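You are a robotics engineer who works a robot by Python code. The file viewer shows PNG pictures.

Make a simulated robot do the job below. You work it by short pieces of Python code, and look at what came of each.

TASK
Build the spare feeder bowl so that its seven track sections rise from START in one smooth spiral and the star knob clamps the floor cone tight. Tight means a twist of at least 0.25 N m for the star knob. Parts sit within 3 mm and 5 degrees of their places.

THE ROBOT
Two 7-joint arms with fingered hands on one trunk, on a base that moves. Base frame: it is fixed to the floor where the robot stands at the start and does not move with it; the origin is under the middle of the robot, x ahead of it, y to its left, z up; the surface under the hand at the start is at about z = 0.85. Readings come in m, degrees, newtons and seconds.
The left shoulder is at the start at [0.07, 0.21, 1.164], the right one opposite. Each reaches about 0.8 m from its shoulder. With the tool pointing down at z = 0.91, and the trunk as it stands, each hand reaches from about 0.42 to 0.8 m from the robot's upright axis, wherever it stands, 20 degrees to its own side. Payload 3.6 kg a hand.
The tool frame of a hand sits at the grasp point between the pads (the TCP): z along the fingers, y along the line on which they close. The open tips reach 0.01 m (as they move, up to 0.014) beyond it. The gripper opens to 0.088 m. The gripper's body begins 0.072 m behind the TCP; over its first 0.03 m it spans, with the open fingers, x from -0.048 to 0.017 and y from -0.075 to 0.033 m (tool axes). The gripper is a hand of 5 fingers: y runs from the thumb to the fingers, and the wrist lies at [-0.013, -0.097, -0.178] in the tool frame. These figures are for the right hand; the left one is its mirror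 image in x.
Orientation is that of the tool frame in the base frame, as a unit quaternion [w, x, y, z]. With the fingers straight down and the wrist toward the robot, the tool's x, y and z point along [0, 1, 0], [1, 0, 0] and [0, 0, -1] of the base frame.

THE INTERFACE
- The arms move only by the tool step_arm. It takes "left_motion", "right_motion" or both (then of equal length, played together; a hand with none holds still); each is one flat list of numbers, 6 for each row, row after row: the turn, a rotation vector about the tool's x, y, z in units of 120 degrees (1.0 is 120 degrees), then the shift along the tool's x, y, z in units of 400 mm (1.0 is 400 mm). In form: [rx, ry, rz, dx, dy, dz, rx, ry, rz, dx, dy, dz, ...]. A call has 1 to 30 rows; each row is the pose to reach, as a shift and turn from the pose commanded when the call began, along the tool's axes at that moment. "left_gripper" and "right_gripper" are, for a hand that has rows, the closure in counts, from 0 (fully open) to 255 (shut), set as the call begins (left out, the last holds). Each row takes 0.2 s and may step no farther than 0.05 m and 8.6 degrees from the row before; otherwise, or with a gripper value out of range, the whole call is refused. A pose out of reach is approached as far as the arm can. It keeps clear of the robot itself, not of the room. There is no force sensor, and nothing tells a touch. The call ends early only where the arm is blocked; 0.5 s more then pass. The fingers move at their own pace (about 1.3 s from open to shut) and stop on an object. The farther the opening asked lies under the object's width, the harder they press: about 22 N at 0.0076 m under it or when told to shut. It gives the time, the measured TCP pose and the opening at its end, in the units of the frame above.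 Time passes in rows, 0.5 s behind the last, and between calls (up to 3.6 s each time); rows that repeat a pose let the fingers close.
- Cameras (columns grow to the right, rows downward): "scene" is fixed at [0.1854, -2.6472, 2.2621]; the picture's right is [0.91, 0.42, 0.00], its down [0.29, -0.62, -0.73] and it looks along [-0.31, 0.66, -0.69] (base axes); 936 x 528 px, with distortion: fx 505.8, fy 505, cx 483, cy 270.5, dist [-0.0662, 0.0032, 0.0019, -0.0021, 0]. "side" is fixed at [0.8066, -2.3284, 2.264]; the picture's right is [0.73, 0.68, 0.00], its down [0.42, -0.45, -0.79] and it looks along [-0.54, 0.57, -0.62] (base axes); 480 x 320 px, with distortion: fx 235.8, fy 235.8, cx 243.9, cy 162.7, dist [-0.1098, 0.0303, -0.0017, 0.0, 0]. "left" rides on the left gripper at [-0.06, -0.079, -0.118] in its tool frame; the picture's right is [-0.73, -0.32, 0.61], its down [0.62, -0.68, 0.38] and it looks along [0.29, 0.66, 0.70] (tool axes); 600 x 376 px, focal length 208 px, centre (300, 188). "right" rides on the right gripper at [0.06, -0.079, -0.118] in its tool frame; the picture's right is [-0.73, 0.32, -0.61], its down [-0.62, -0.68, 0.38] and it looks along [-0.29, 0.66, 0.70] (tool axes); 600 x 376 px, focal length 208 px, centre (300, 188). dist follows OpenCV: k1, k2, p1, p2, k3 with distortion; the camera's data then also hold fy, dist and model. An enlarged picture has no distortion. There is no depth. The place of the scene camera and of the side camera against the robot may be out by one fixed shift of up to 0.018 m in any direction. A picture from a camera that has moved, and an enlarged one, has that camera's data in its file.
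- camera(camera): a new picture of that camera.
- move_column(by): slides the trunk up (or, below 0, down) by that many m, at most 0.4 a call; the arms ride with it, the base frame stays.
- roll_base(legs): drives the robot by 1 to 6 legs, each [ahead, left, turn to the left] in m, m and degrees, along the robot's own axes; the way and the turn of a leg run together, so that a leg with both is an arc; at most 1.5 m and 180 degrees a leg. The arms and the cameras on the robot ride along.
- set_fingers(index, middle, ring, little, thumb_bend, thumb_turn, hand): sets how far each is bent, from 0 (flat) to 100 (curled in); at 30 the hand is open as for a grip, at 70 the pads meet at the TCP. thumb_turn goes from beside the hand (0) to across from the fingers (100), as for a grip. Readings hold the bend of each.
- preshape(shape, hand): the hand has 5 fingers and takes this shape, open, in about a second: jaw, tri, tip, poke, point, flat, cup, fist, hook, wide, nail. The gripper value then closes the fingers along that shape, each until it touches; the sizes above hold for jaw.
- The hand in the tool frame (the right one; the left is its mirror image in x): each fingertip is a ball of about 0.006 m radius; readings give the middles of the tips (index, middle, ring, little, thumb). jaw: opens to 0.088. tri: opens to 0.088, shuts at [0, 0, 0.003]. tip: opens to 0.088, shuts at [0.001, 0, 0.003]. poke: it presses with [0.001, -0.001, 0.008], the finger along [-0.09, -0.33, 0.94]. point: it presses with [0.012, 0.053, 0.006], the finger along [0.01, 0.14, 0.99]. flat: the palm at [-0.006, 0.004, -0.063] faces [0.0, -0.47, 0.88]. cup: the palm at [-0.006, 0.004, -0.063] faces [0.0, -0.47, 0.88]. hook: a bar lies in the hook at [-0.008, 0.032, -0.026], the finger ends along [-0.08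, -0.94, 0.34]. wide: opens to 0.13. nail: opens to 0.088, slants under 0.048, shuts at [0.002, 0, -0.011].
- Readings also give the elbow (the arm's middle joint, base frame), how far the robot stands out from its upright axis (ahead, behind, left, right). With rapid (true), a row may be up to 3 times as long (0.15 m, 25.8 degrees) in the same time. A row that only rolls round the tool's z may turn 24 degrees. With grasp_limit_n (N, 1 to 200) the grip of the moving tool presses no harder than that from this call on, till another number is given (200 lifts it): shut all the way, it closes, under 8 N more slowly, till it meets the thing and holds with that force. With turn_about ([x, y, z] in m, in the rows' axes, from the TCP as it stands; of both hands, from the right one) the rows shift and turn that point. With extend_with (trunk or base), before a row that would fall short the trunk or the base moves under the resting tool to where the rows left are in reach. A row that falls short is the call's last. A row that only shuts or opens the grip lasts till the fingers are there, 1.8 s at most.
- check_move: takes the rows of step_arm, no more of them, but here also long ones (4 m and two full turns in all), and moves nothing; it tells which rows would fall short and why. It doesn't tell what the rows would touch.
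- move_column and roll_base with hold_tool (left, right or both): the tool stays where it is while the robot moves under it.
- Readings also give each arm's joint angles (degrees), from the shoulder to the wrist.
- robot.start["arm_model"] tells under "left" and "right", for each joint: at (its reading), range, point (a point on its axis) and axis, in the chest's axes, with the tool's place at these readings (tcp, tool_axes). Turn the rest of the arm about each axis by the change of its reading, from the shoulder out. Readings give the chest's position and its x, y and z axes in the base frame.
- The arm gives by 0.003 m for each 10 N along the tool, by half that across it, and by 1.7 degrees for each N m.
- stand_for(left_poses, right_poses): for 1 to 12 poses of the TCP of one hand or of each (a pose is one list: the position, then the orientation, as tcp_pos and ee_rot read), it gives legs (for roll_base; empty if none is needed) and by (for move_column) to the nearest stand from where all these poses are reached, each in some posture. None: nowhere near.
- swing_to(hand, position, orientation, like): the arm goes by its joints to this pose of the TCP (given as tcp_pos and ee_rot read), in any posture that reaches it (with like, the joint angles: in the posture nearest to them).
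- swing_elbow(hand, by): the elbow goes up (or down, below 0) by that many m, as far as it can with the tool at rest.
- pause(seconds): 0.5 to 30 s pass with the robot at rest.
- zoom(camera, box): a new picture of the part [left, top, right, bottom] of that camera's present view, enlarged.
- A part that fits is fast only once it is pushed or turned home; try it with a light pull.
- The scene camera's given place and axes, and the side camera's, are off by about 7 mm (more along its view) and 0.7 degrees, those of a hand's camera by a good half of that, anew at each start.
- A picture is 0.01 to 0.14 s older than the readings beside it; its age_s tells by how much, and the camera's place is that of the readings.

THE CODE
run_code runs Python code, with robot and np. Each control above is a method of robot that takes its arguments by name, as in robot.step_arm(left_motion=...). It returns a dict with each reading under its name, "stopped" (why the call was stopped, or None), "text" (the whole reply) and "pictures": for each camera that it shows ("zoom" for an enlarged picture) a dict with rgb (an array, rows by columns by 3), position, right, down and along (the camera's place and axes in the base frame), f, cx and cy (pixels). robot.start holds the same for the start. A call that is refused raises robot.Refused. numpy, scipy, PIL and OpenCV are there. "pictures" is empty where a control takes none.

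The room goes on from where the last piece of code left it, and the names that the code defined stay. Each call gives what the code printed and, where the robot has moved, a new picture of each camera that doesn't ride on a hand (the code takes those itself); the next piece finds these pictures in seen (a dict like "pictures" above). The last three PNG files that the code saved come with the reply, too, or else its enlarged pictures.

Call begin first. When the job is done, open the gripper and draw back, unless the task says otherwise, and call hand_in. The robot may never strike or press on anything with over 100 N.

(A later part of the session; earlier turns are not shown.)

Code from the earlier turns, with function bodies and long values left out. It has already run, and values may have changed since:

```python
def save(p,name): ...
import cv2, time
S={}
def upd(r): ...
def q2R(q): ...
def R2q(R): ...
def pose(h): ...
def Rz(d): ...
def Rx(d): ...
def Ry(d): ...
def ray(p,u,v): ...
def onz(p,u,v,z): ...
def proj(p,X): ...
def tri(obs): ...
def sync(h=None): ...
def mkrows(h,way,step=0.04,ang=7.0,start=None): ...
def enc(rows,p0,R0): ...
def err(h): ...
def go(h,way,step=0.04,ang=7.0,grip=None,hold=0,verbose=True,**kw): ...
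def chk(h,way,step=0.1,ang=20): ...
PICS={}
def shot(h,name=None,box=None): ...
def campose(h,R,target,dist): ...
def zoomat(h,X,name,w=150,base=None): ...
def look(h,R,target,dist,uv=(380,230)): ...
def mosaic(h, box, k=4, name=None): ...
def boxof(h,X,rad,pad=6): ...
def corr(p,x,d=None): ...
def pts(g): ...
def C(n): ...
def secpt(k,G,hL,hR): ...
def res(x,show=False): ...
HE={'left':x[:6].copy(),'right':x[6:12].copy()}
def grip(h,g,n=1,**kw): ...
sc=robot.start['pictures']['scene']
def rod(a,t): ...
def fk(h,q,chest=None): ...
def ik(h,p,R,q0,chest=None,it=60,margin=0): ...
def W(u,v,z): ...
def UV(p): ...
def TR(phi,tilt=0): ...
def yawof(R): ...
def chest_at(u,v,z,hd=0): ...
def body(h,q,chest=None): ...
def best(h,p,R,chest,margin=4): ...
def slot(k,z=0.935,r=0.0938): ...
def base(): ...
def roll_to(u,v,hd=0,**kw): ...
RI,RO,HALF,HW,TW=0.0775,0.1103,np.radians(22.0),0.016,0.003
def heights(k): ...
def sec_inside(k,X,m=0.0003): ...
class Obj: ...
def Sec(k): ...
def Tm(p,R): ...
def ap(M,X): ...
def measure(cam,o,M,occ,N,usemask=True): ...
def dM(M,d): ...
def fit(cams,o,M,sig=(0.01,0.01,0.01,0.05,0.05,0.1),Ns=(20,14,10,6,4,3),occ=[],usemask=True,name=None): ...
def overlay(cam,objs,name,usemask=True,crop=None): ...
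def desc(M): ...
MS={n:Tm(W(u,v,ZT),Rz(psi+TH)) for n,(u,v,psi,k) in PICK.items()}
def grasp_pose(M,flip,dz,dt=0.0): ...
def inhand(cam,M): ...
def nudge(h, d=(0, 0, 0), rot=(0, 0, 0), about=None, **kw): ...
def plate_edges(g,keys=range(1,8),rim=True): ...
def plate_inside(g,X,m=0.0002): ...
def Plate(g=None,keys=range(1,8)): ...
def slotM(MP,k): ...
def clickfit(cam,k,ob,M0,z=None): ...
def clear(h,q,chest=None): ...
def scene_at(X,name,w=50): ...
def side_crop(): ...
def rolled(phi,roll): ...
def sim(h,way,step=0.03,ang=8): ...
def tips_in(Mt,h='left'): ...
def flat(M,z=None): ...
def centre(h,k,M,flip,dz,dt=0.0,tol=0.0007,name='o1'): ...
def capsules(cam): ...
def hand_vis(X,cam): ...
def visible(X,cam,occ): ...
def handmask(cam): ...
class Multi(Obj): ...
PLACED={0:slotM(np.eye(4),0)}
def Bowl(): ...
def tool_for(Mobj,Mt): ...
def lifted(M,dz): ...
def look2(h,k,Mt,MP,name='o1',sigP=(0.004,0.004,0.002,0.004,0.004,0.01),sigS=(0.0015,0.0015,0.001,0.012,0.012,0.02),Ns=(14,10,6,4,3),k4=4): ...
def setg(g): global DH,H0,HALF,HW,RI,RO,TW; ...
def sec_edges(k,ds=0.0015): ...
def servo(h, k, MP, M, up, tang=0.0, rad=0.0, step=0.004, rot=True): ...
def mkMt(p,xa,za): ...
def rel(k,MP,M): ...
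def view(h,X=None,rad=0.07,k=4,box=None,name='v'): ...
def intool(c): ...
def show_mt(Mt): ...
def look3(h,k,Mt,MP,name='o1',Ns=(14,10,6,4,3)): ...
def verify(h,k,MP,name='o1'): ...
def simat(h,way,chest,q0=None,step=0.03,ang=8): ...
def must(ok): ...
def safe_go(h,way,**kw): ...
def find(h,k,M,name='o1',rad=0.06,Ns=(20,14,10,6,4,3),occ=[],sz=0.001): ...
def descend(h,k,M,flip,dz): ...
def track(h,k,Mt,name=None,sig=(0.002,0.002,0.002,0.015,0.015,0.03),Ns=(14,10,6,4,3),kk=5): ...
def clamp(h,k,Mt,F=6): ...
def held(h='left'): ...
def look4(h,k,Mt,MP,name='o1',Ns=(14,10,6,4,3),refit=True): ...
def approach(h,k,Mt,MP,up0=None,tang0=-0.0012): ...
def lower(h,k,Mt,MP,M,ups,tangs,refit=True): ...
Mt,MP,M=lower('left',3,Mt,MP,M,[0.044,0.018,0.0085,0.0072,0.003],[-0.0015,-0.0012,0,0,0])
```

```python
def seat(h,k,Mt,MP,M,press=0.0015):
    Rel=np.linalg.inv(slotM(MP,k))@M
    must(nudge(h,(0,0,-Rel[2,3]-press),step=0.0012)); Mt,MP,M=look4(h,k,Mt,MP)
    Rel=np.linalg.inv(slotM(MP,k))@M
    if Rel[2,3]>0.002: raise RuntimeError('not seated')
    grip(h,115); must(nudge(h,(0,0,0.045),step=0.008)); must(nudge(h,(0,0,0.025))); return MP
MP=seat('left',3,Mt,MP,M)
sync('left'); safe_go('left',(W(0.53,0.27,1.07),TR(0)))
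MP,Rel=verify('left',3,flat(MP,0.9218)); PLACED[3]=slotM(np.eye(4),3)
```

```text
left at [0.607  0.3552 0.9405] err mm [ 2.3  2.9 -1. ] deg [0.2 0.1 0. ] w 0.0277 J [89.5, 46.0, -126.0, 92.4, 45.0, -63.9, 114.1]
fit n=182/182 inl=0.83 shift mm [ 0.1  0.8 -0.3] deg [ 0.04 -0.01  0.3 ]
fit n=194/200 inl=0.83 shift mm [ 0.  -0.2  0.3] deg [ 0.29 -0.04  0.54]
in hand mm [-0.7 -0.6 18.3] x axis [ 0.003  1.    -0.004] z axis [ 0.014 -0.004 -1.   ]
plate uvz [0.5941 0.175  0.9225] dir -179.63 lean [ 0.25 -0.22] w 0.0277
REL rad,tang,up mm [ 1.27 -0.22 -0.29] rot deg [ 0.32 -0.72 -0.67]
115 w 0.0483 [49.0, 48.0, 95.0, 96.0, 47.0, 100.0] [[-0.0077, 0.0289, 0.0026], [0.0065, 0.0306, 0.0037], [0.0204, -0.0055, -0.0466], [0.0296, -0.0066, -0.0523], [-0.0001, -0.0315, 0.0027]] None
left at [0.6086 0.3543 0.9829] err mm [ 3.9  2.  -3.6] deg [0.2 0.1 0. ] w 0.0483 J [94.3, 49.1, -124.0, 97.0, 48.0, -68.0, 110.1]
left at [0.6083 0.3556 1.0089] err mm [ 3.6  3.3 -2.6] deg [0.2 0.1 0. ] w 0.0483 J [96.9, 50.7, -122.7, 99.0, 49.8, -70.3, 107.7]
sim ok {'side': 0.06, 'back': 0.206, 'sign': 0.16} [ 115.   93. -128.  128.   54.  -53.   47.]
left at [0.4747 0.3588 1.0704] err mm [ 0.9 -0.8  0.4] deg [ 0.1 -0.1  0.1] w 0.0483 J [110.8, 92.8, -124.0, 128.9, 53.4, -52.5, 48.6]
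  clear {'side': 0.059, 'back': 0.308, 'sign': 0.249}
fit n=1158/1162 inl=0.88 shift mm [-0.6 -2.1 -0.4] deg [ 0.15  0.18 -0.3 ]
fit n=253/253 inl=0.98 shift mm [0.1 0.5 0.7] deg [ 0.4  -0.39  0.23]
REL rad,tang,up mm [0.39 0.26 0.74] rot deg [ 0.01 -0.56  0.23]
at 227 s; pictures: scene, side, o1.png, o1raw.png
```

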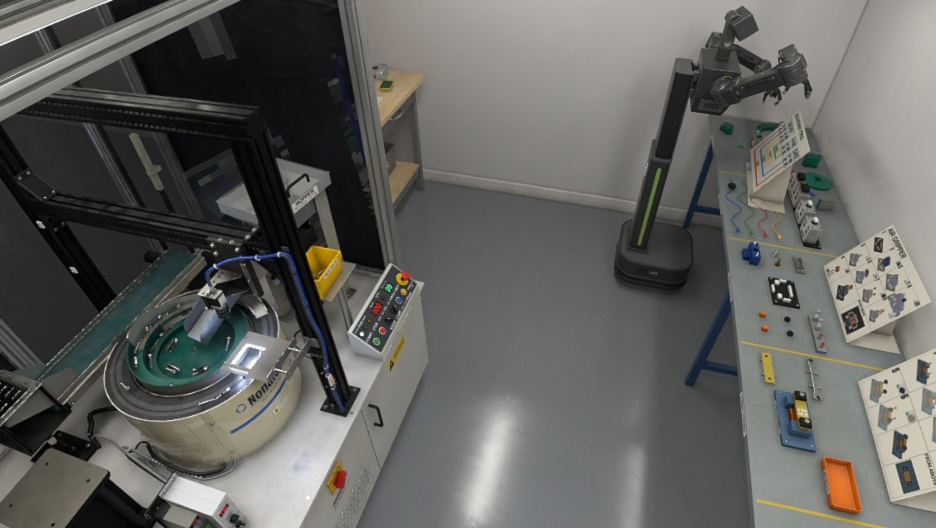

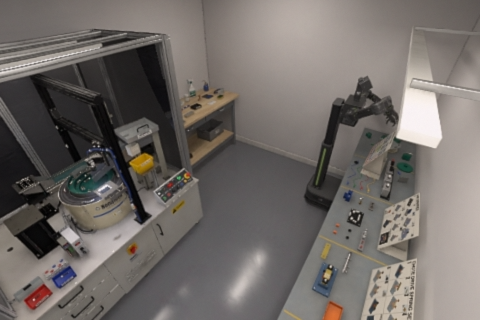

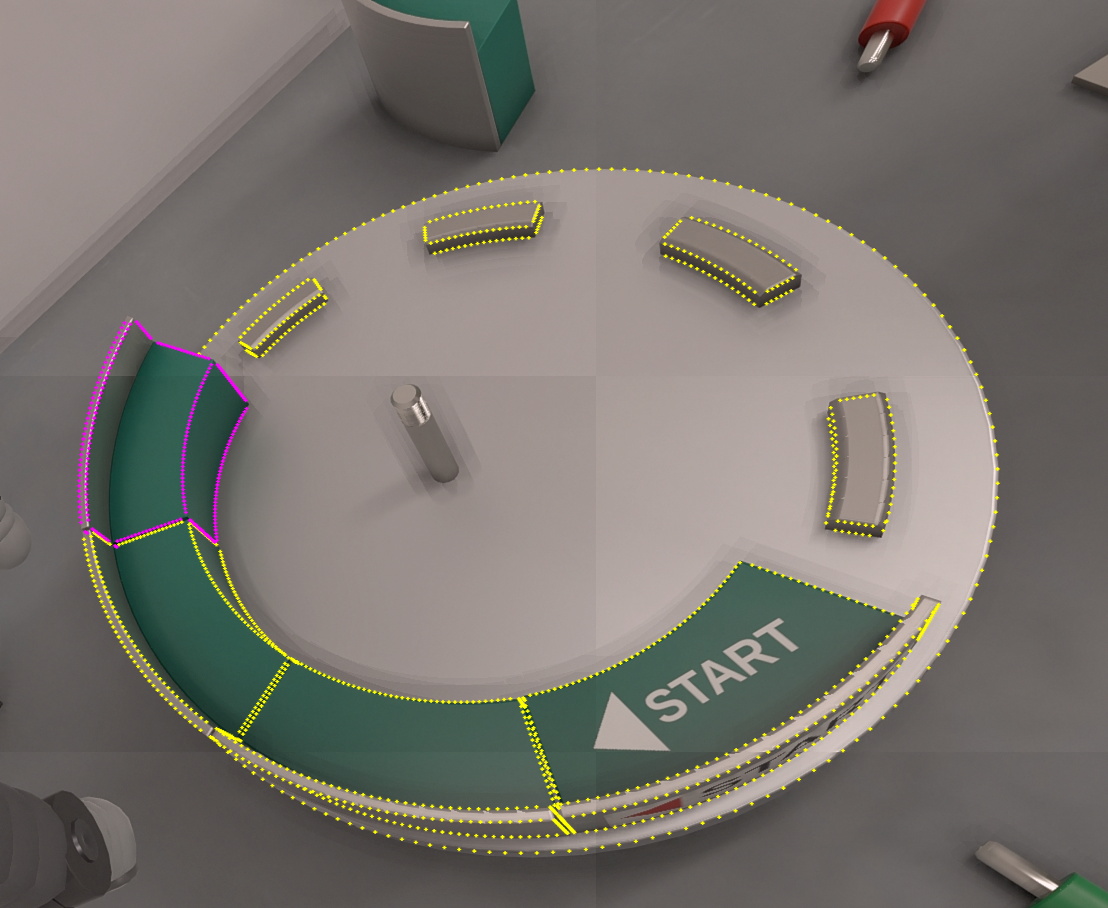

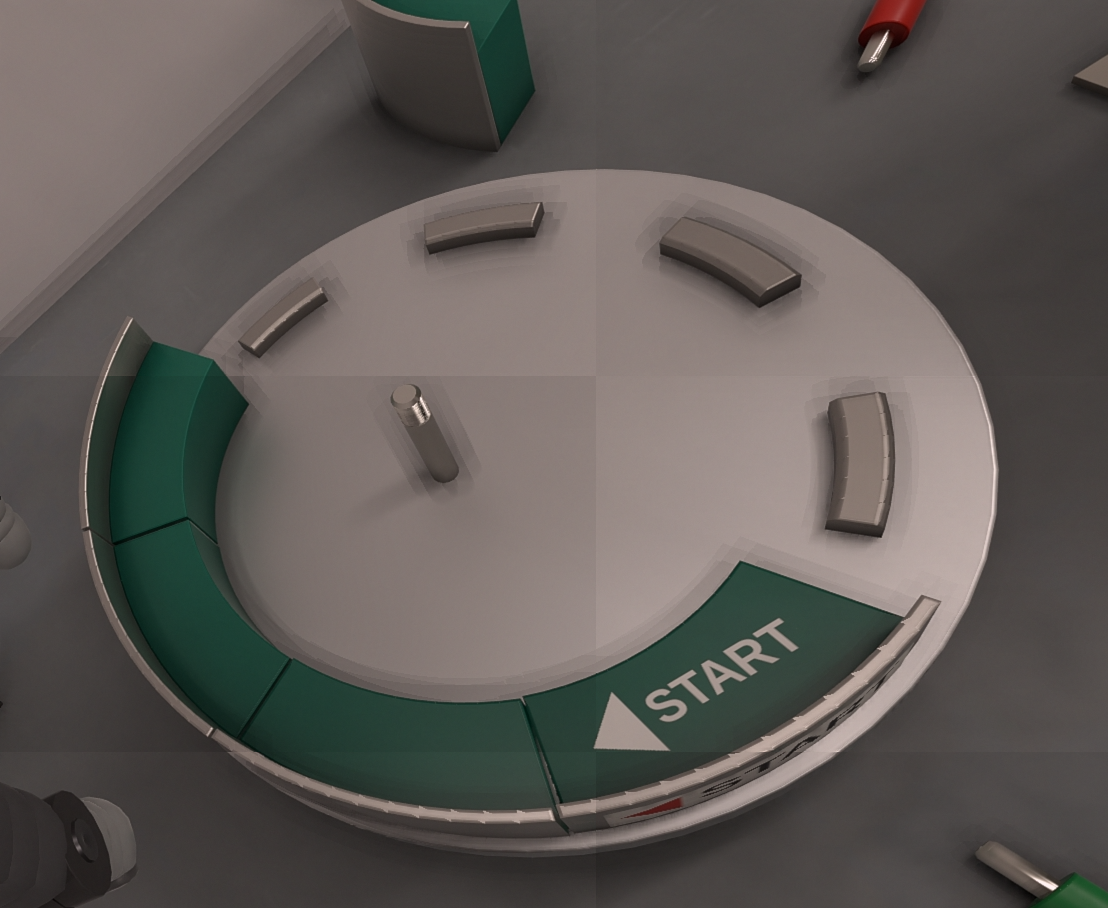

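```python
r=roll_to(0.02,-0.09,0.0)
grip('left',100)
safe_go('left',(W(0.36,0.30,1.0),TR(33.5)))
MC=find('left',4,MS['C'])
Mt=descend('left',4,MC,0,0.026)
Mt=clamp('left',4,Mt); held()
```

```text
base [ 0.0168 -0.0907  0.    ] None out [0.489, 0.267, 0.586, 0.425] chest z 1.3132
100 w 0.053 [46.0, 46.0, 95.0, 96.0, 46.0, 100.0] [[-0.0079, 0.0312, 0.0028], [0.0065, 0.0322, 0.0036], [0.0215, -0.006, -0.0457], [0.0296, -0.0066, -0.0523], [0.0002, -0.0339, 0.0033]] None
sim ok {'side': 0.061, 'back': 0.407, 'sign': 0.284} [ 104.   99. -136.  138.   23.  -67.   92.]
left at [0.3017 0.3555 1.0015] err mm [ 0.5 -3.5  1.5] deg [ 0.  -0.  -0.1] w 0.053 J [91.4, 98.2, -125.1, 139.0, 22.9, -66.7, 94.9]
  clear {'side': 0.062, 'back': 0.486, 'sign': 0.285}
fit n=303/319 inl=0.95 shift mm [ 2.4 -3.2  0.8] deg [0.01 0.07 0.79]
uvz [0.3607 0.2964 0.8523] dir 34.29 lean [ 0.07 -0.  ]
sim ok {'side': 0.061, 'back': 0.483, 'sign': 0.258} [  85.   85. -135.  128.   10.  -62.  114.]
left at [0.3036 0.3574 0.925 ] err mm [ 0.2  0.9 -0.9] deg [-0.2 -0.1 -0. ] w 0.053 J [83.2, 86.3, -132.5, 129.0, 10.3, -61.6, 112.9]
  clear {'side': 0.064, 'back': 0.485, 'sign': 0.26}
fit n=245/247 inl=0.89 shift mm [-0.4  1.   1.9] deg [ 0.04 -0.01 -0.21]
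uvz [0.3603 0.2975 0.8535] dir 34.08 lean [-0.01 -0.04]
left at [0.302  0.3579 0.8806] err mm [-0.7  1.3 -0.8] deg [-0.2  0.1  0.3] w 0.053 J [72.1, 80.5, -128.2, 122.9, 4.7, -59.8, 120.9]
fit n=218/223 inl=0.82 shift mm [0.8 0.2 1.4] deg [ 0.01 -0.03  0.03]
uvz [0.361  0.2977 0.8529] dir 34.10 lean [-0.03 -0.01]
  off mm [ 1.5 -0.4 -1.7] yaw -0.31
fit n=215/219 inl=0.84 shift mm [-0.4  0.7  1.5] deg [ 0.03 -0.03 -0.06]
uvz [0.3607 0.2984 0.853 ] dir 34.05 lean [-0.03 -0.03]
  off mm [ 0.6 -0.2  0.3] yaw 0.15
in hand mm [-0.7 -0.8 25.7] x axis [ 0.003  1.    -0.004] z axis [ 0.007 -0.004 -1.   ]
140 w 0.0395 [53.0, 53.0, 95.0, 96.0, 50.0, 100.0] [[-0.0078, 0.0254, 0.0036], [0.0067, 0.0249, 0.0028], [0.0215, -0.006, -0.0457], [0.0296, -0.0066, -0.0523], [-0.0001, -0.026, 0.0026]] None
255 w 0.0291 [57.0, 58.0, 97.0, 98.0, 56.0, 100.0] [[-0.0068, 0.0197, 0.003], [0.0072, 0.0204, 0.0023], [0.0211, -0.006, -0.0495], [0.0298, -0.0068, -0.0537], [0.0, -0.0223, 0.0015]] None
fit n=220/226 inl=0.80 shift mm [ 0.1 -0.2 -0.1] deg [ 0.48  0.14 -0.16]
in hand mm [-0.9 -0.8 25.8] x axis [-0.     1.    -0.006] z axis [-0.001 -0.006 -1.   ]
   uvz [0.3611 0.2984 0.853 ] dir 33.88 lean [-0.05 -0.54] w 0.0275 [[-0.0068, 0.0186, 0.0023], [0.0063, 0.0192, 0.0036], [0.0003, -0.022, 0.0033]]
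  tip 0 r 112.3 ang -3.0 z 23.4
  tip 1 r 112.9 ang 3.7 z 22.1
  tip 2 r 91.9 ang 13.8 z 80.1
  tip 4 r 71.5 ang 1.0 z 22.7
left at [0.3027 0.3581 0.8836] err mm [-1.5  1.6 -1.1] deg [ 0.2  0.3 -0. ] w 0.027 J [67.2, 81.4, -122.2, 123.2, 5.3, -60.1, 118.3]
fit n=222/227 inl=0.83 shift mm [ 0.1 -0.2 -0.7] deg [-0.38 -0.62  0.07]
in hand mm [-1.1 -0.8 26.5] x axis [ 0.001  1.    -0.012] z axis [ 0.011 -0.012 -1.   ]
   uvz [0.3615 0.2976 0.8569] dir 33.96 lean [-0.86 -0.03] w 0.0274 [[-0.0068, 0.0186, 0.0023], [0.0077, 0.0189, 0.004], [0.0003, -0.022, 0.0033]]
at 242 s; pictures: scene, side, o1.png, o2.png
```

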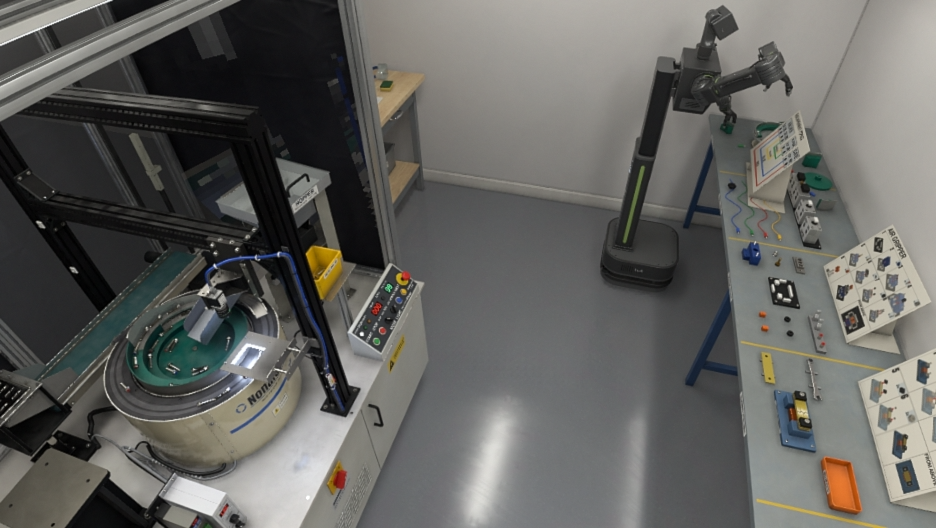

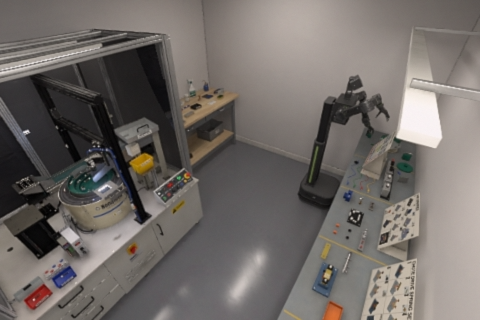

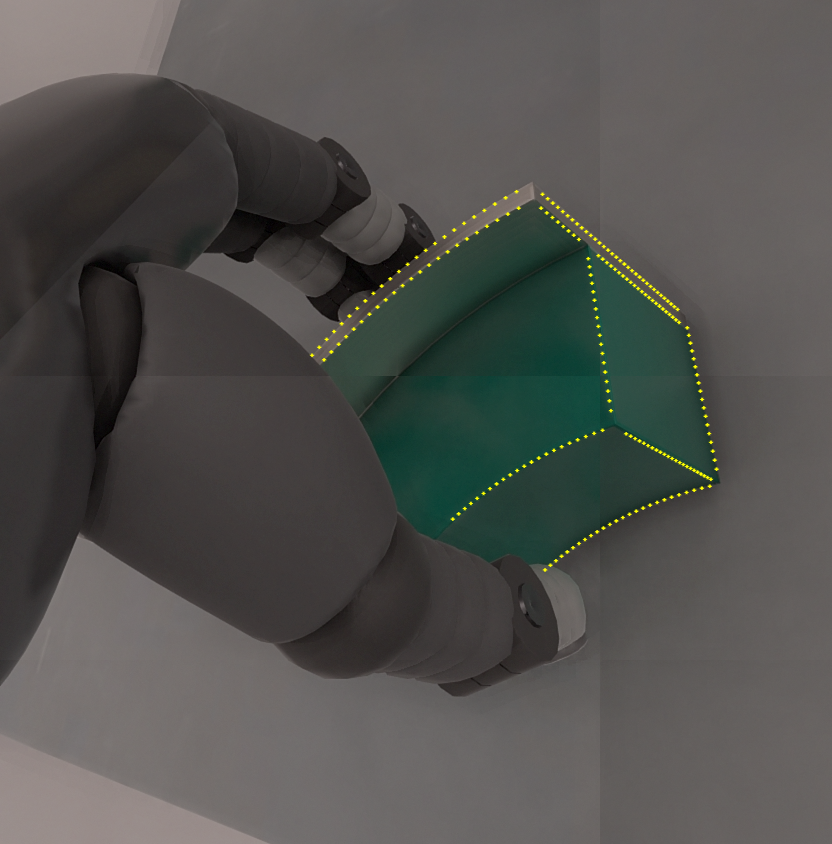

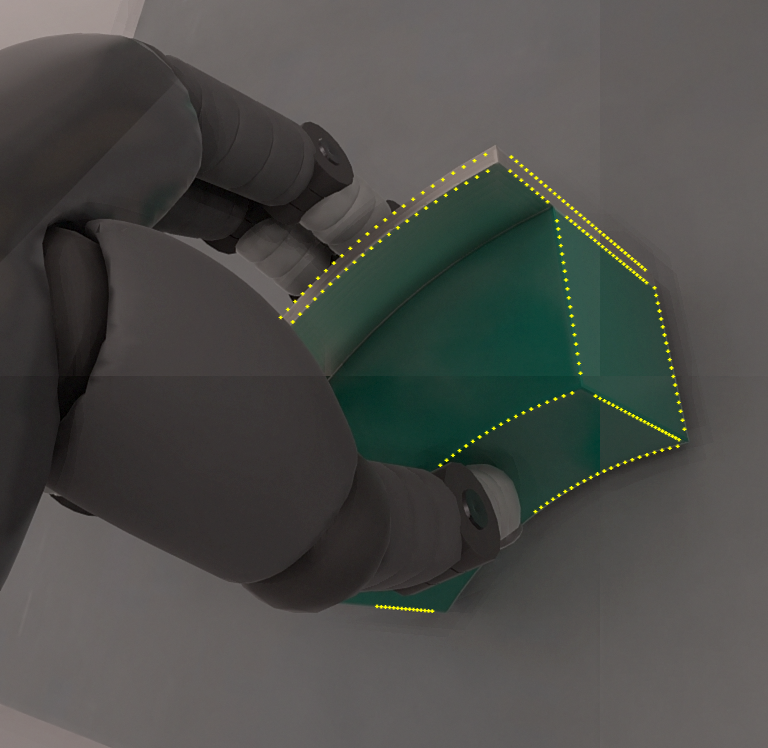

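```python
must(nudge('left',(0.02,-0.03,0.02),(0,0,-12),step=0.006,ang=2.5)); held(); Mt=track('left',4,Mt)
if Mt[2,3]>0.028: raise RuntimeError('slipping')
must(nudge('left',(0.01,-0.02,0.12),(0,0,-22),step=0.007,ang=2.5)); held(); Mt=track('left',4,Mt)
Mt,MP,M,nb=approach('left',4,Mt,MP,up0=0.07)
```

```text
left at [0.328  0.3326 0.9038] err mm [-1.2  2.1 -0.9] deg [ 0.2 -0.1  0.3] w 0.0256 J [69.6, 81.6, -120.3, 125.9, 6.3, -56.2, 107.3]
fit n=228/229 inl=0.81 shift mm [-0.2  0.2 -0.5] deg [0.94 0.27 2.03]
in hand mm [-0.8 -0.8 27. ] x axis [ 0.036  0.999 -0.014] z axis [-0.007 -0.014 -1.   ]
   uvz [0.3813 0.2683 0.8768] dir 24.13 lean [-0.71 -0.84] w 0.0256 [[-0.0076, 0.0195, 0.0041], [0.0089, 0.0177, 0.0027], [-0.001, -0.0218, 0.0034]]
left at [0.3426 0.3148 1.0253] err mm [0.  2.2 0.6] deg [0.1 0.1 0.3] w 0.0257 J [79.3, 97.0, -105.1, 137.6, 37.9, -48.4, 60.5]
fit n=228/229 inl=0.81 shift mm [ 0.1  0.7 -0.5] deg [ 0.89  0.35 -0.68]
in hand mm [-0.1 -0.7 27.5] x axis [ 0.024  1.    -0.008] z axis [-0.023 -0.008 -1.   ]
   uvz [0.3922 0.2491 0.9978] dir 1.49 lean [-0.36 -1.38] w 0.0257 [[-0.0076, 0.0195, 0.0041], [0.0081, 0.0186, 0.0032], [-0.0001, -0.0217, 0.0026]]
sim ok {'side': 0.062, 'back': 0.147, 'sign': 0.128} [  76.   37. -101.   62.   65.  -36.   41.]
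sim ok {'side': 0.062, 'back': 0.147, 'sign': 0.128} [  83.   41. -100.   70.   68.  -44.   40.]
left at [0.6446 0.2904 1.0166] err mm [-0.8 -2.2 -2. ] deg [ 0.4 -0.   0. ] w 0.0267 J [85.7, 41.9, -104.0, 72.5, 67.2, -42.4, 43.4]
  clear {'side': 0.185, 'back': 0.152, 'sign': 0.125}
fit n=228/230 inl=0.88 shift mm [-0.2  0.3 -0.3] deg [ 0.66  0.29 -0.33]
in hand mm [ 0.2 -0.9 27.8] x axis [ 0.019  1.    -0.003] z axis [-0.034 -0.002 -0.999]
   uvz [0.6846 0.1715 0.9888] dir -0.21 lean [ 0.38 -1.19] w 0.0267 [[-0.0062, 0.0187, 0.0035], [0.0074, 0.0189, 0.0028], [-0.0001, -0.0217, 0.0026]]
fit n=519/525 inl=0.80 shift mm [0.8 0.9 0.5] deg [ 0.06 -0.01 -0.14]
fit n=227/231 inl=0.88 shift mm [-0.  0.  0.] deg [ 0.05  0.06 -0.01]
in hand mm [ 0.2 -1.  27.8] x axis [ 0.018  1.    -0.002] z axis [-0.035 -0.001 -0.999]
plate uvz [0.5942 0.1738 0.9225] dir 179.94 lean [-0.01 -0.06] w 0.0267
REL rad,tang,up mm [-2.22 -2.14 66.33] rot deg [ 1.17  0.46 -0.17]
at 254 s; pictures: scene, side, o1.png
```

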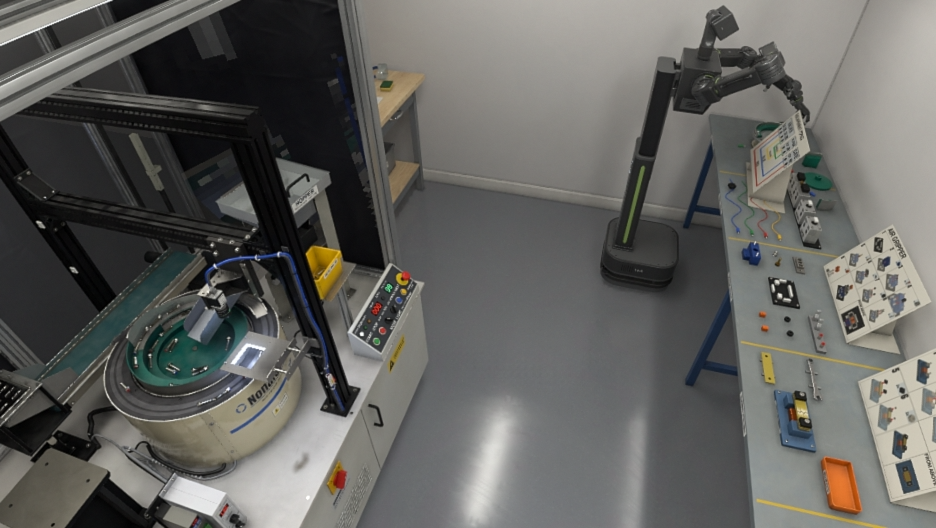

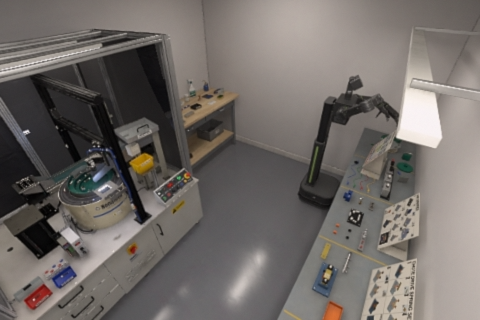

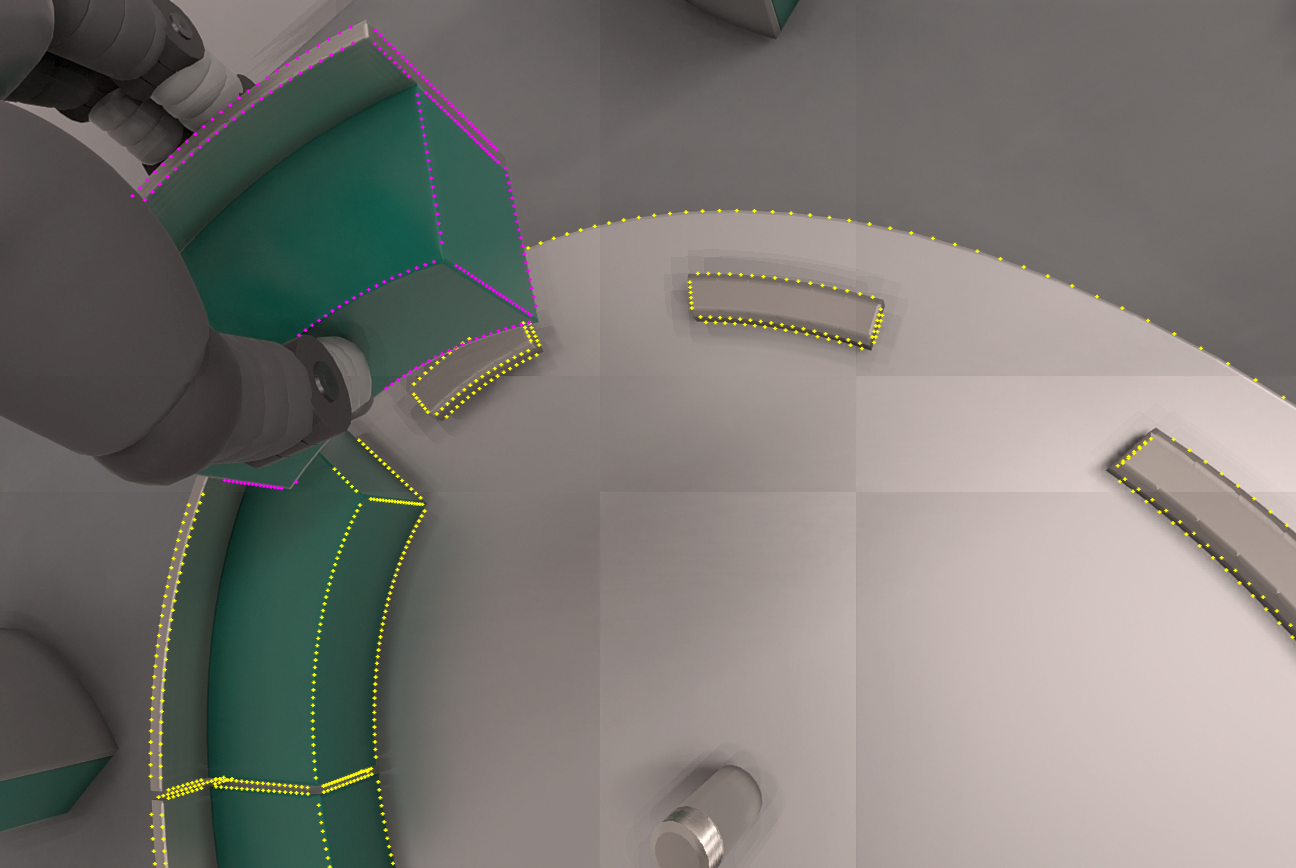

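```python
Mt,MP,M=lower('left',4,Mt,MP,M,[0.052,0.018,0.0085,0.0072,0.003],[-0.0015,-0.001,-0.0003,0,0])
```

```text
left at [0.6466 0.2925 1.0036] err mm [-0.6 -1.6 -0.7] deg [-0.1 -0.3 -0.2] w 0.0267 J [83.6, 41.8, -103.4, 70.7, 67.8, -39.5, 42.5]
fit n=477/485 inl=0.77 shift mm [ 0.4 -0.5 -0.1] deg [ 0.02 -0.03 -0.02]
fit n=229/231 inl=0.86 shift mm [ 0.   0.1 -0.2] deg [0.07 0.01 0.03]
in hand mm [ 0.3 -0.9 27.9] x axis [ 0.019  1.    -0.002] z axis [-0.036 -0.001 -0.999]
plate uvz [0.5946 0.1733 0.9224] dir 179.92 lean [-0.04 -0.08] w 0.0267
REL rad,tang,up mm [ 0.12 -0.6  53.19] rot deg [-0.47 -0.15 -0.18]
left at [0.6464 0.2928 0.9686] err mm [-0.8 -0.8 -0.5] deg [-0.2 -0.2 -0.5] w 0.0281 J [79.6, 39.6, -103.3, 66.7, 66.1, -36.4, 42.6]
fit n=376/382 inl=0.67 shift mm [-0.3  0.5 -0.2] deg [-0.02 -0.05 -0.05]
fit n=227/229 inl=0.90 shift mm [ 0.1 -0.6  0.7] deg [-1.35  0.21 -0.11]
in hand mm [-0.3 -0.8 27.2] x axis [0.017 1.    0.002] z axis [-0.012  0.002 -1.   ]
plate uvz [0.5943 0.1738 0.9222] dir 179.86 lean [-0.1  -0.06] w 0.0281
REL rad,tang,up mm [ 0.18 -1.16 19.03] rot deg [-1.45  0.39 -0.32]
left at [0.6466 0.2924 0.9592] err mm [-0.3 -1.3  0.6] deg [ 0.1 -0.1 -0.3] w 0.0281 J [78.7, 38.8, -103.8, 66.5, 62.1, -36.4, 45.8]
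fit n=332/347 inl=0.68 shift mm [ 0.5 -1.5  1.4] deg [ 0.12 -0.09  0.34]
fit n=228/229 inl=0.88 shift mm [-0.  -0.1 -0.1] deg [-0.13  0.1  -0.08]
in hand mm [-0.4 -0.9 27.3] x axis [0.016 1.    0.003] z axis [-0.01   0.004 -1.   ]
plate uvz [0.5948 0.1723 0.9236] dir -179.79 lean [-0.18 -0.18] w 0.0281
REL rad,tang,up mm [-0.07  0.16  7.98] rot deg [ 0.07  0.25 -0.26]
left at [0.6465 0.2925 0.9591] err mm [-0.5 -1.   1.3] deg [ 0.2 -0.1 -0.3] w 0.0281 J [78.6, 38.8, -103.9, 66.5, 62.1, -36.4, 45.8]
fit n=325/351 inl=0.69 shift mm [ 0.1 -0.1 -0.1] deg [ 0.07 -0.08  0.03]
fit n=228/229 inl=0.90 shift mm [-0. -0. -0.] deg [-0.02  0.02 -0.01]
in hand mm [-0.4 -0.9 27.3] x axis [0.016 1.    0.004] z axis [-0.01   0.004 -1.   ]
plate uvz [0.5949 0.1722 0.9235] dir -179.76 lean [-0.27 -0.25] w 0.0281
REL rad,tang,up mm [-0.2   0.34  7.86] rot deg [ 0.05  0.27 -0.29]
left at [0.6455 0.2945 0.9538] err mm [-1.7  1.2  0.9] deg [ 0.2 -0.1 -0.3] w 0.0281 J [78.0, 38.4, -103.8, 65.8, 61.8, -36.0, 45.9]
fit n=284/297 inl=0.75 shift mm [-0.1  2.9 -1.4] deg [ 0.17 -0.07 -0.33]
fit n=228/229 inl=0.90 shift mm [ 0. -0. -0.] deg [-0.06 -0.09  0.07]
in hand mm [-0.4 -0.9 27.3] x axis [0.017 1.    0.002] z axis [-0.009  0.002 -1.   ]
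plate uvz [0.5949 0.1751 0.9222] dir 179.91 lean [-0.33 -0.42] w 0.0281
REL rad,tang,up mm [-0.76  0.11  3.83] rot deg [-0.18  0.24  0.1 ]
at 260 s; pictures: scene, side, o1.png
```

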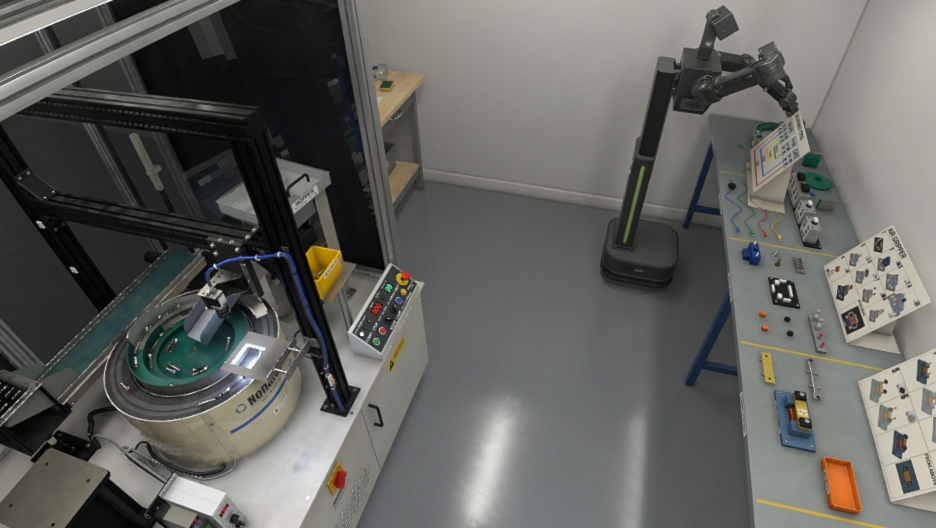

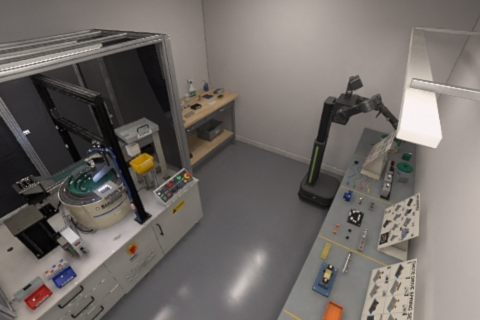

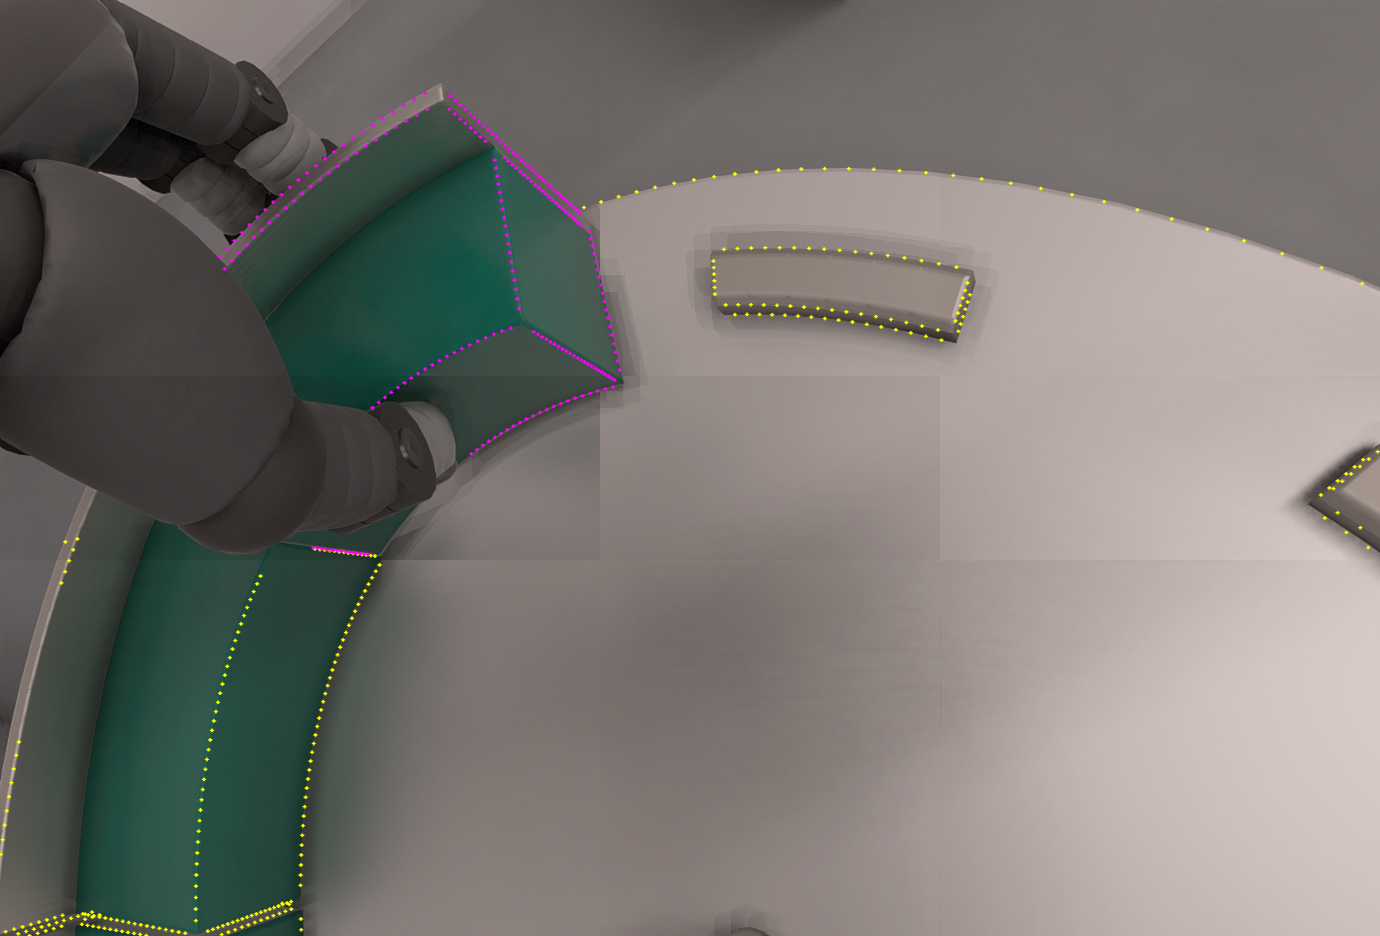

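```python
MP=seat('left',4,Mt,flat(MP,MP[2,3]),M)
sync('left'); safe_go('left',(W(0.53,0.27,1.07),TR(0)))
def verify_all(cams,MP,ks,name='o1',update=True):
    MPs=[]; ring=Multi([(Plate(keys=[k for k in range(1,8) if k not in ks]),np.eye(4)),(Sec(0),slotM(np.eye(4),0))])
    cur={k:PLACED.get(k,slotM(np.eye(4),k)) for k in ks}; rc=[]
    for c in cams:
        full=Multi(ring.parts+[(Sec(k),cur[k]) for k in ks])
        Mp=fit([c],full,flat(MP,0.9218),sig=(0.005,0.005,0.002,0.003,0.003,0.01),Ns=(24,14,8,4))
        Mp=fit([c],ring,Mp,sig=(0.0007,0.0007,0.0007,0.002,0.002,0.003),Ns=(3,),occ=[(Sec(k),Mp@cur[k]) for k in ks]); MPs.append(Mp)
        Mi=np.linalg.inv(Mp); q={a:b for a,b in c.items() if a!='caps'}; t,R=c['tool']
        q.update(position=ap(Mi,c['position']),right=Mi[:3,:3]@c['right'],down=Mi[:3,:3]@c['down'],along=Mi[:3,:3]@c['along'],tool=(ap(Mi,t),Mi[:3,:3]@R)); rc.append(q)
    import io,contextlib
    for k in ks:
        with contextlib.redirect_stdout(io.StringIO()) as f:
            cur[k]=fit(rc,Sec(k),cur[k],sig=(0.001,0.001,0.001,0.01,0.01,0.015),Ns=(5,3),occ=[(ring,np.eye(4))]+[(Sec(j),cur[j]) for j in ks if j!=k])
        print(k,f.getvalue()[:24],end=' '); rel(k,np.eye(4),cur[k])
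    if update:
        for k in ks: PLACED[k]=flat(cur[k],0.0)
    overlay(cams[-1],[(ring,MPs[-1])]+[(Sec(k),MPs[-1]@cur[k]) for k in ks],name); save(cams[-1],name+'raw.png'); print(desc(MPs[-1])); return MPs[-1]
ca=view('left',MP[:3,3],0.12)
safe_go('left',(W(0.55,0.25,1.07),TR(-60)))
cb=view('left',MP[:3,3],0.12)
MP=verify_all([ca,cb],MP,[1,2,3,4])
```

```text
left at [0.6465 0.2922 0.949 ] err mm [-0.7 -1.1  1.9] deg [ 0.1 -0.2 -0.3] w 0.0282 J [77.5, 37.9, -103.7, 64.9, 61.7, -35.5, 45.8]
fit n=231/237 inl=0.74 shift mm [ 0.1 -1.4 -0.7] deg [-0.02 -0.1   0.16]
fit n=230/231 inl=0.89 shift mm [ 0.  -0.   0.7] deg [-0.26 -0.02 -0.17]
in hand mm [-0.5 -0.8 26.6] x axis [0.014 1.    0.002] z axis [-0.004  0.002 -1.   ]
plate uvz [0.5949 0.1737 0.9214] dir -179.94 lean [-0.1   0.02] w 0.0282
REL rad,tang,up mm [-0.21 -1.27  0.84] rot deg [-0.09 -0.08 -0.22]
115 w 0.0477 [48.0, 48.0, 96.0, 96.0, 48.0, 100.0] [[-0.0074, 0.0298, 0.003], [0.0071, 0.0295, 0.0043], [0.0202, -0.0051, -0.0472], [0.0309, -0.0068, -0.0524], [0.0008, -0.0316, 0.0026]] None
left at [0.6463 0.2916 0.9925] err mm [-0.9 -1.7  0.4] deg [ 0.2 -0.1 -0.3] w 0.0477 J [81.4, 40.7, -102.0, 70.2, 62.9, -40.7, 44.9]
left at [0.6446 0.2917 1.0199] err mm [-2.6 -1.6  2.8] deg [ 0.2 -0.2 -0.3] w 0.0477 J [84.8, 41.8, -102.7, 72.5, 65.0, -42.9, 44.4]
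sim ok {'side': 0.077, 'back': 0.171, 'sign': 0.136} [  92.   78. -104.  111.   61.  -49.   44.]
left at [0.4762 0.3587 1.0665] err mm [ 2.4 -0.9 -3.5] deg [-0.3 -0.2  0.1] w 0.0477 J [90.7, 77.7, -102.9, 110.9, 59.8, -49.1, 45.6]
  clear {'side': 0.075, 'back': 0.307, 'sign': 0.249}
sim ok {'side': 0.075, 'back': 0.285, 'sign': 0.246} [ 87.  67. -97.  84. 120. -55. -56.]
left at [0.4983 0.3424 1.0663] err mm [ 1.3 -1.  -3.7] deg [-0.6 -0.1  0. ] w 0.0477 J [84.9, 67.9, -95.1, 84.5, 119.8, -55.1, -55.7]
  clear {'side': 0.096, 'back': 0.286, 'sign': 0.245}
fit n=1676/1676 inl=0.80 shift mm [-1.1 -1.5 -0.4] deg [ 0.25  0.03 -0.05]
fit n=572/574 inl=0.92 shift mm [-0.   0.  -0.1] deg [0.   0.13 0.01]
fit n=1187/1190 inl=0.81 shift mm [-1.9 -1.3 -1. ] deg [ 0.2  -0.16  0.27]
fit n=565/568 inl=0.89 shift mm [ 0.1 -0.2 -0.2] deg [ 0.01  0.01 -0.11]
1 fit n=505/505 inl=0.80 s REL rad,tang,up mm [ 0.05  0.49 -0.1 ] rot deg [ 0.    0.04 -0.32]
2 fit n=407/409 inl=0.90 s REL rad,tang,up mm [-0.09  0.25 -0.14] rot deg [-0.05  0.18 -0.22]
3 fit n=382/383 inl=0.97 s REL rad,tang,up mm [0.14 0.03 0.51] rot deg [-0.49 -0.31 -0.01]
4 fit n=437/438 inl=0.94 s REL rad,tang,up mm [-0.09 -0.52  0.57] rot deg [-0.07 -0.15  0.4 ]
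uvz [0.5931 0.1722 0.9206] dir -179.78 lean [-0.15 -0.21]
at 269 s; pictures: scene, side, o1.png, o1raw.png
```

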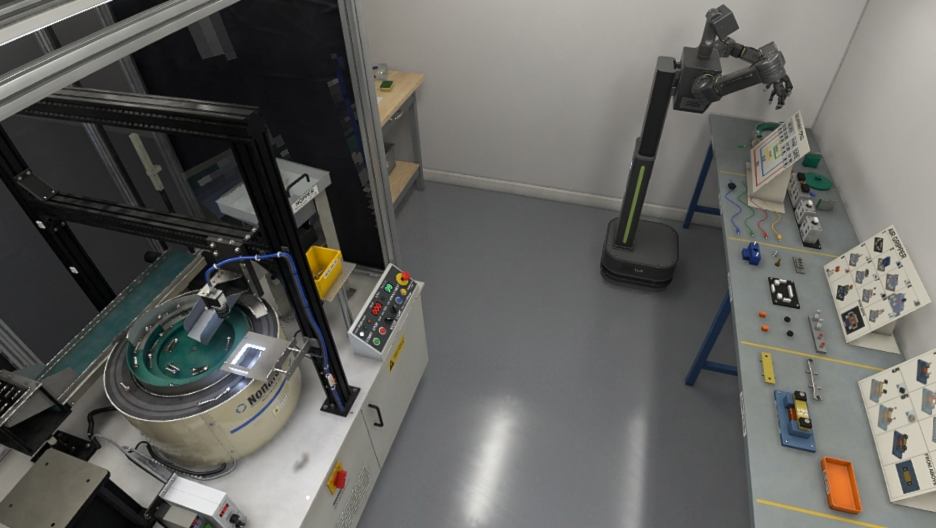

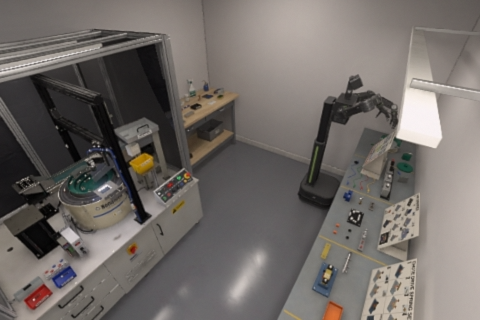

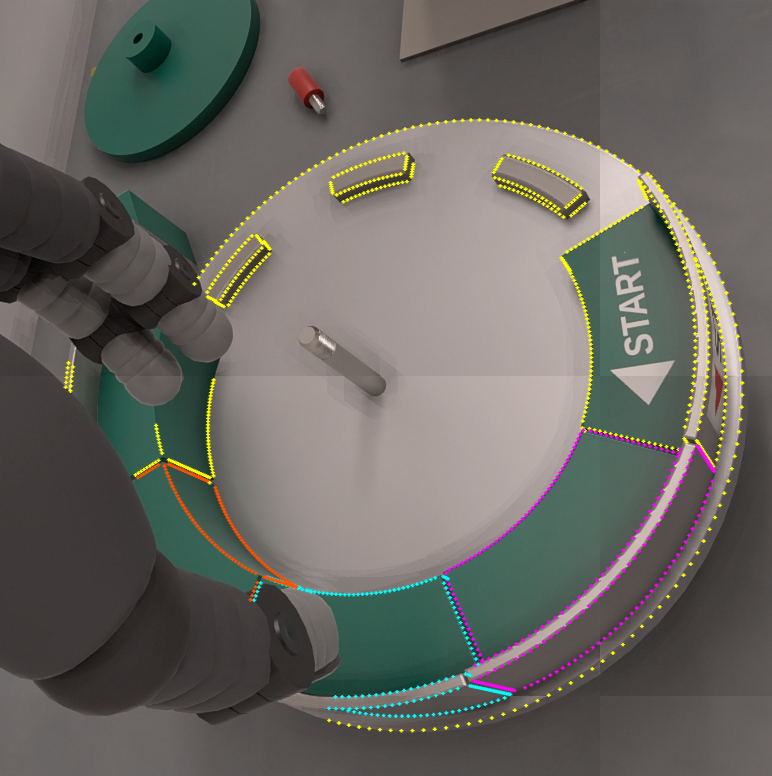

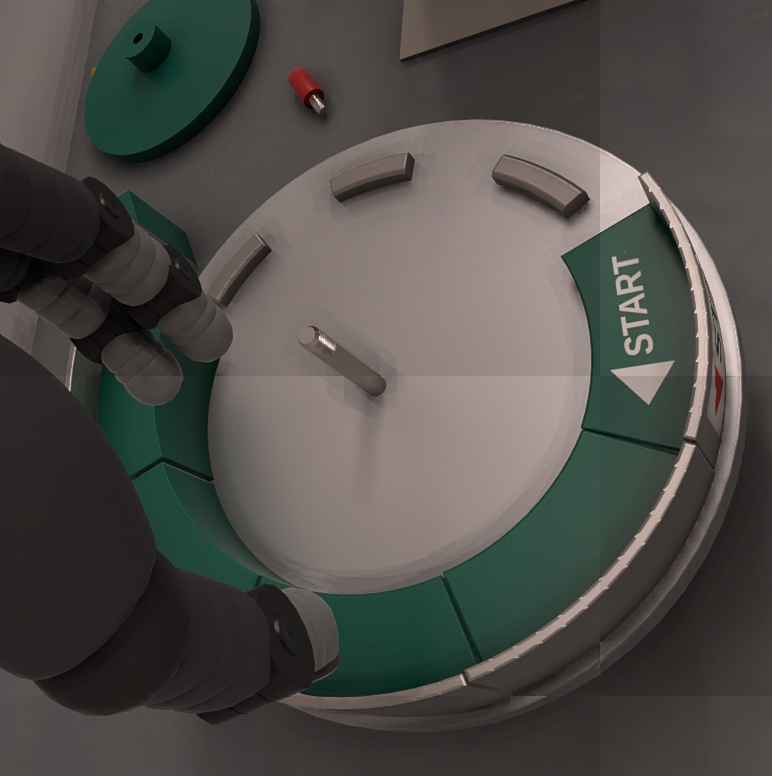

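```python
def scene_ray(uv):
    K=np.array([[505.8,0,483],[0,505,270.5],[0,0,1]]); return cv2.undistortPoints(np.array([[uv]],float),K,np.array([-0.0662,0.0032,0.0019,-0.0021,0]),P=K)[0,0]
for nm,uv,z in[('leg foot',(690,384),0),('left leg foot',(686,227),0),('next sign corner',(824,266),0.925),('next sign top',(892,224),1.18),('G',(826,207),0.87),('panel end',(813,247),0.86)]:
    print(nm,UV(onz(sc,*scene_ray(uv),z)))
print(S['trunk travel left (down, up)'])
r=upd(robot.move_column(by=0.07)); sync()
safe_go('left',(W(0.52,0.14,1.32),TR(-20)))
print(UV(pose('right')[0]))
r=roll_to(0.05,-0.45,0)
shot('left','s1'); shot('right','s2')
```

```text
leg foot [ 0.3921 -0.8872  0.    ]
left leg foot [0.4086 0.5113 0.    ]
next sign corner [ 0.6739 -0.8844  0.925 ]
next sign top [ 0.8076 -0.8973  1.18  ]
G [ 0.8255 -0.3458  0.87  ]
panel end [ 0.6997 -0.677   0.86  ]
[-0.844, 0.096]
sim ok {'side': 0.087, 'back': 0.287, 'sign': 0.205} [113.  65. -95. 115.  86. -68.  33.]
left at [0.4877 0.2284 1.3177] err mm [ 0.7 -1.5 -2.3] deg [0.4 0.  0.1] w 0.0477 J [111.4, 65.1, -93.1, 115.6, 85.3, -69.5, 33.1]
  clear {'side': 0.103, 'back': 0.314, 'sign': 0.211}
[ 0.424  -0.1483  1.3654]
base [ 0.0531 -0.4433  0.    ] None out [0.563, 0.267, 0.545, 0.425] chest z 1.3807
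at 276 s; pictures: scene, side, s1.png, s2.png
```

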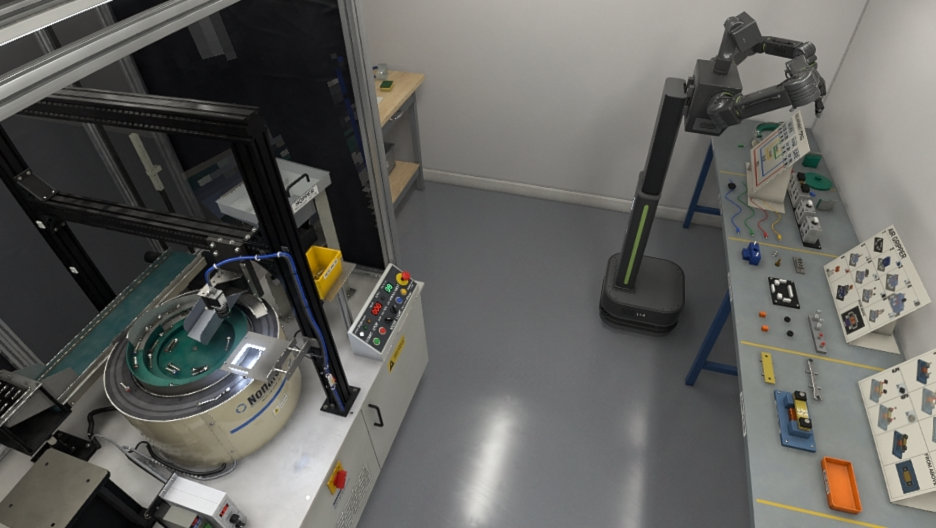

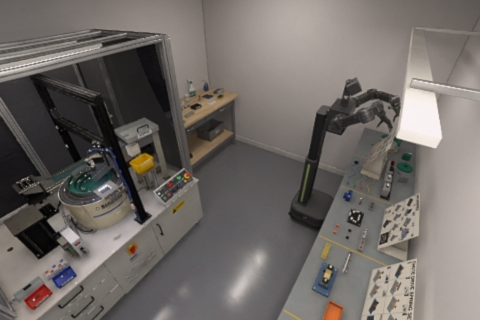

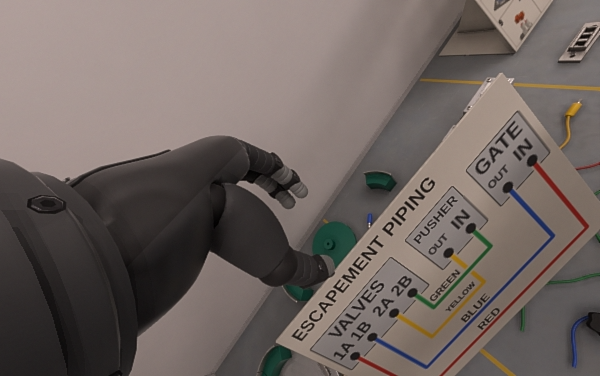

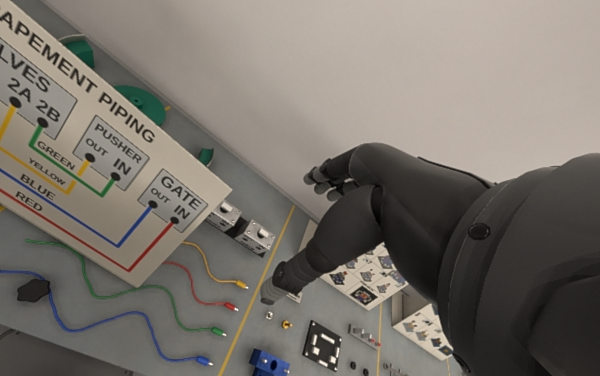

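```python
p1=corr(PICS['s1'],HE['left']); p2=corr(PICS['s2'],HE['right'])
print('sign top right',UV(tri([(p1,503,73),(p2,233,189)])[0]), 'knob',UV(tri([(p1,597,328),(p2,33,290)])[0]))
r=roll_to(0.2,-0.44,0)
safe_go('left',(W(0.73,-0.24,1.27),TR(-40,8)))
shot('left','s1')
cg1=view('left',box=[230,40,560,376],k=3,name='g1'); save(cg1,'o1.png')
```

```text
sign top right [ 0.5565 -0.4589  1.189 ] knob [ 0.3381 -0.3074  0.8232]
base [ 0.1986 -0.4358  0.1   ] None out [0.562, 0.267, 0.544, 0.426] chest z 1.3803
sim ok {'side': 0.46, 'back': 0.097, 'sign': 0.139} [104.  54. -95. 101.  96. -66.   7.]
left at [ 0.7632 -0.107   1.2689] err mm [ 2.2 -0.1 -1.1] deg [-0.1  0.2 -0. ] w 0.0477 J [103.4, 54.6, -93.4, 101.4, 95.6, -67.0, 7.3]
  clear {'side': 0.484, 'back': 0.096, 'sign': 0.14}
at 280 s; pictures: scene, side, s1.png, o1.png
```

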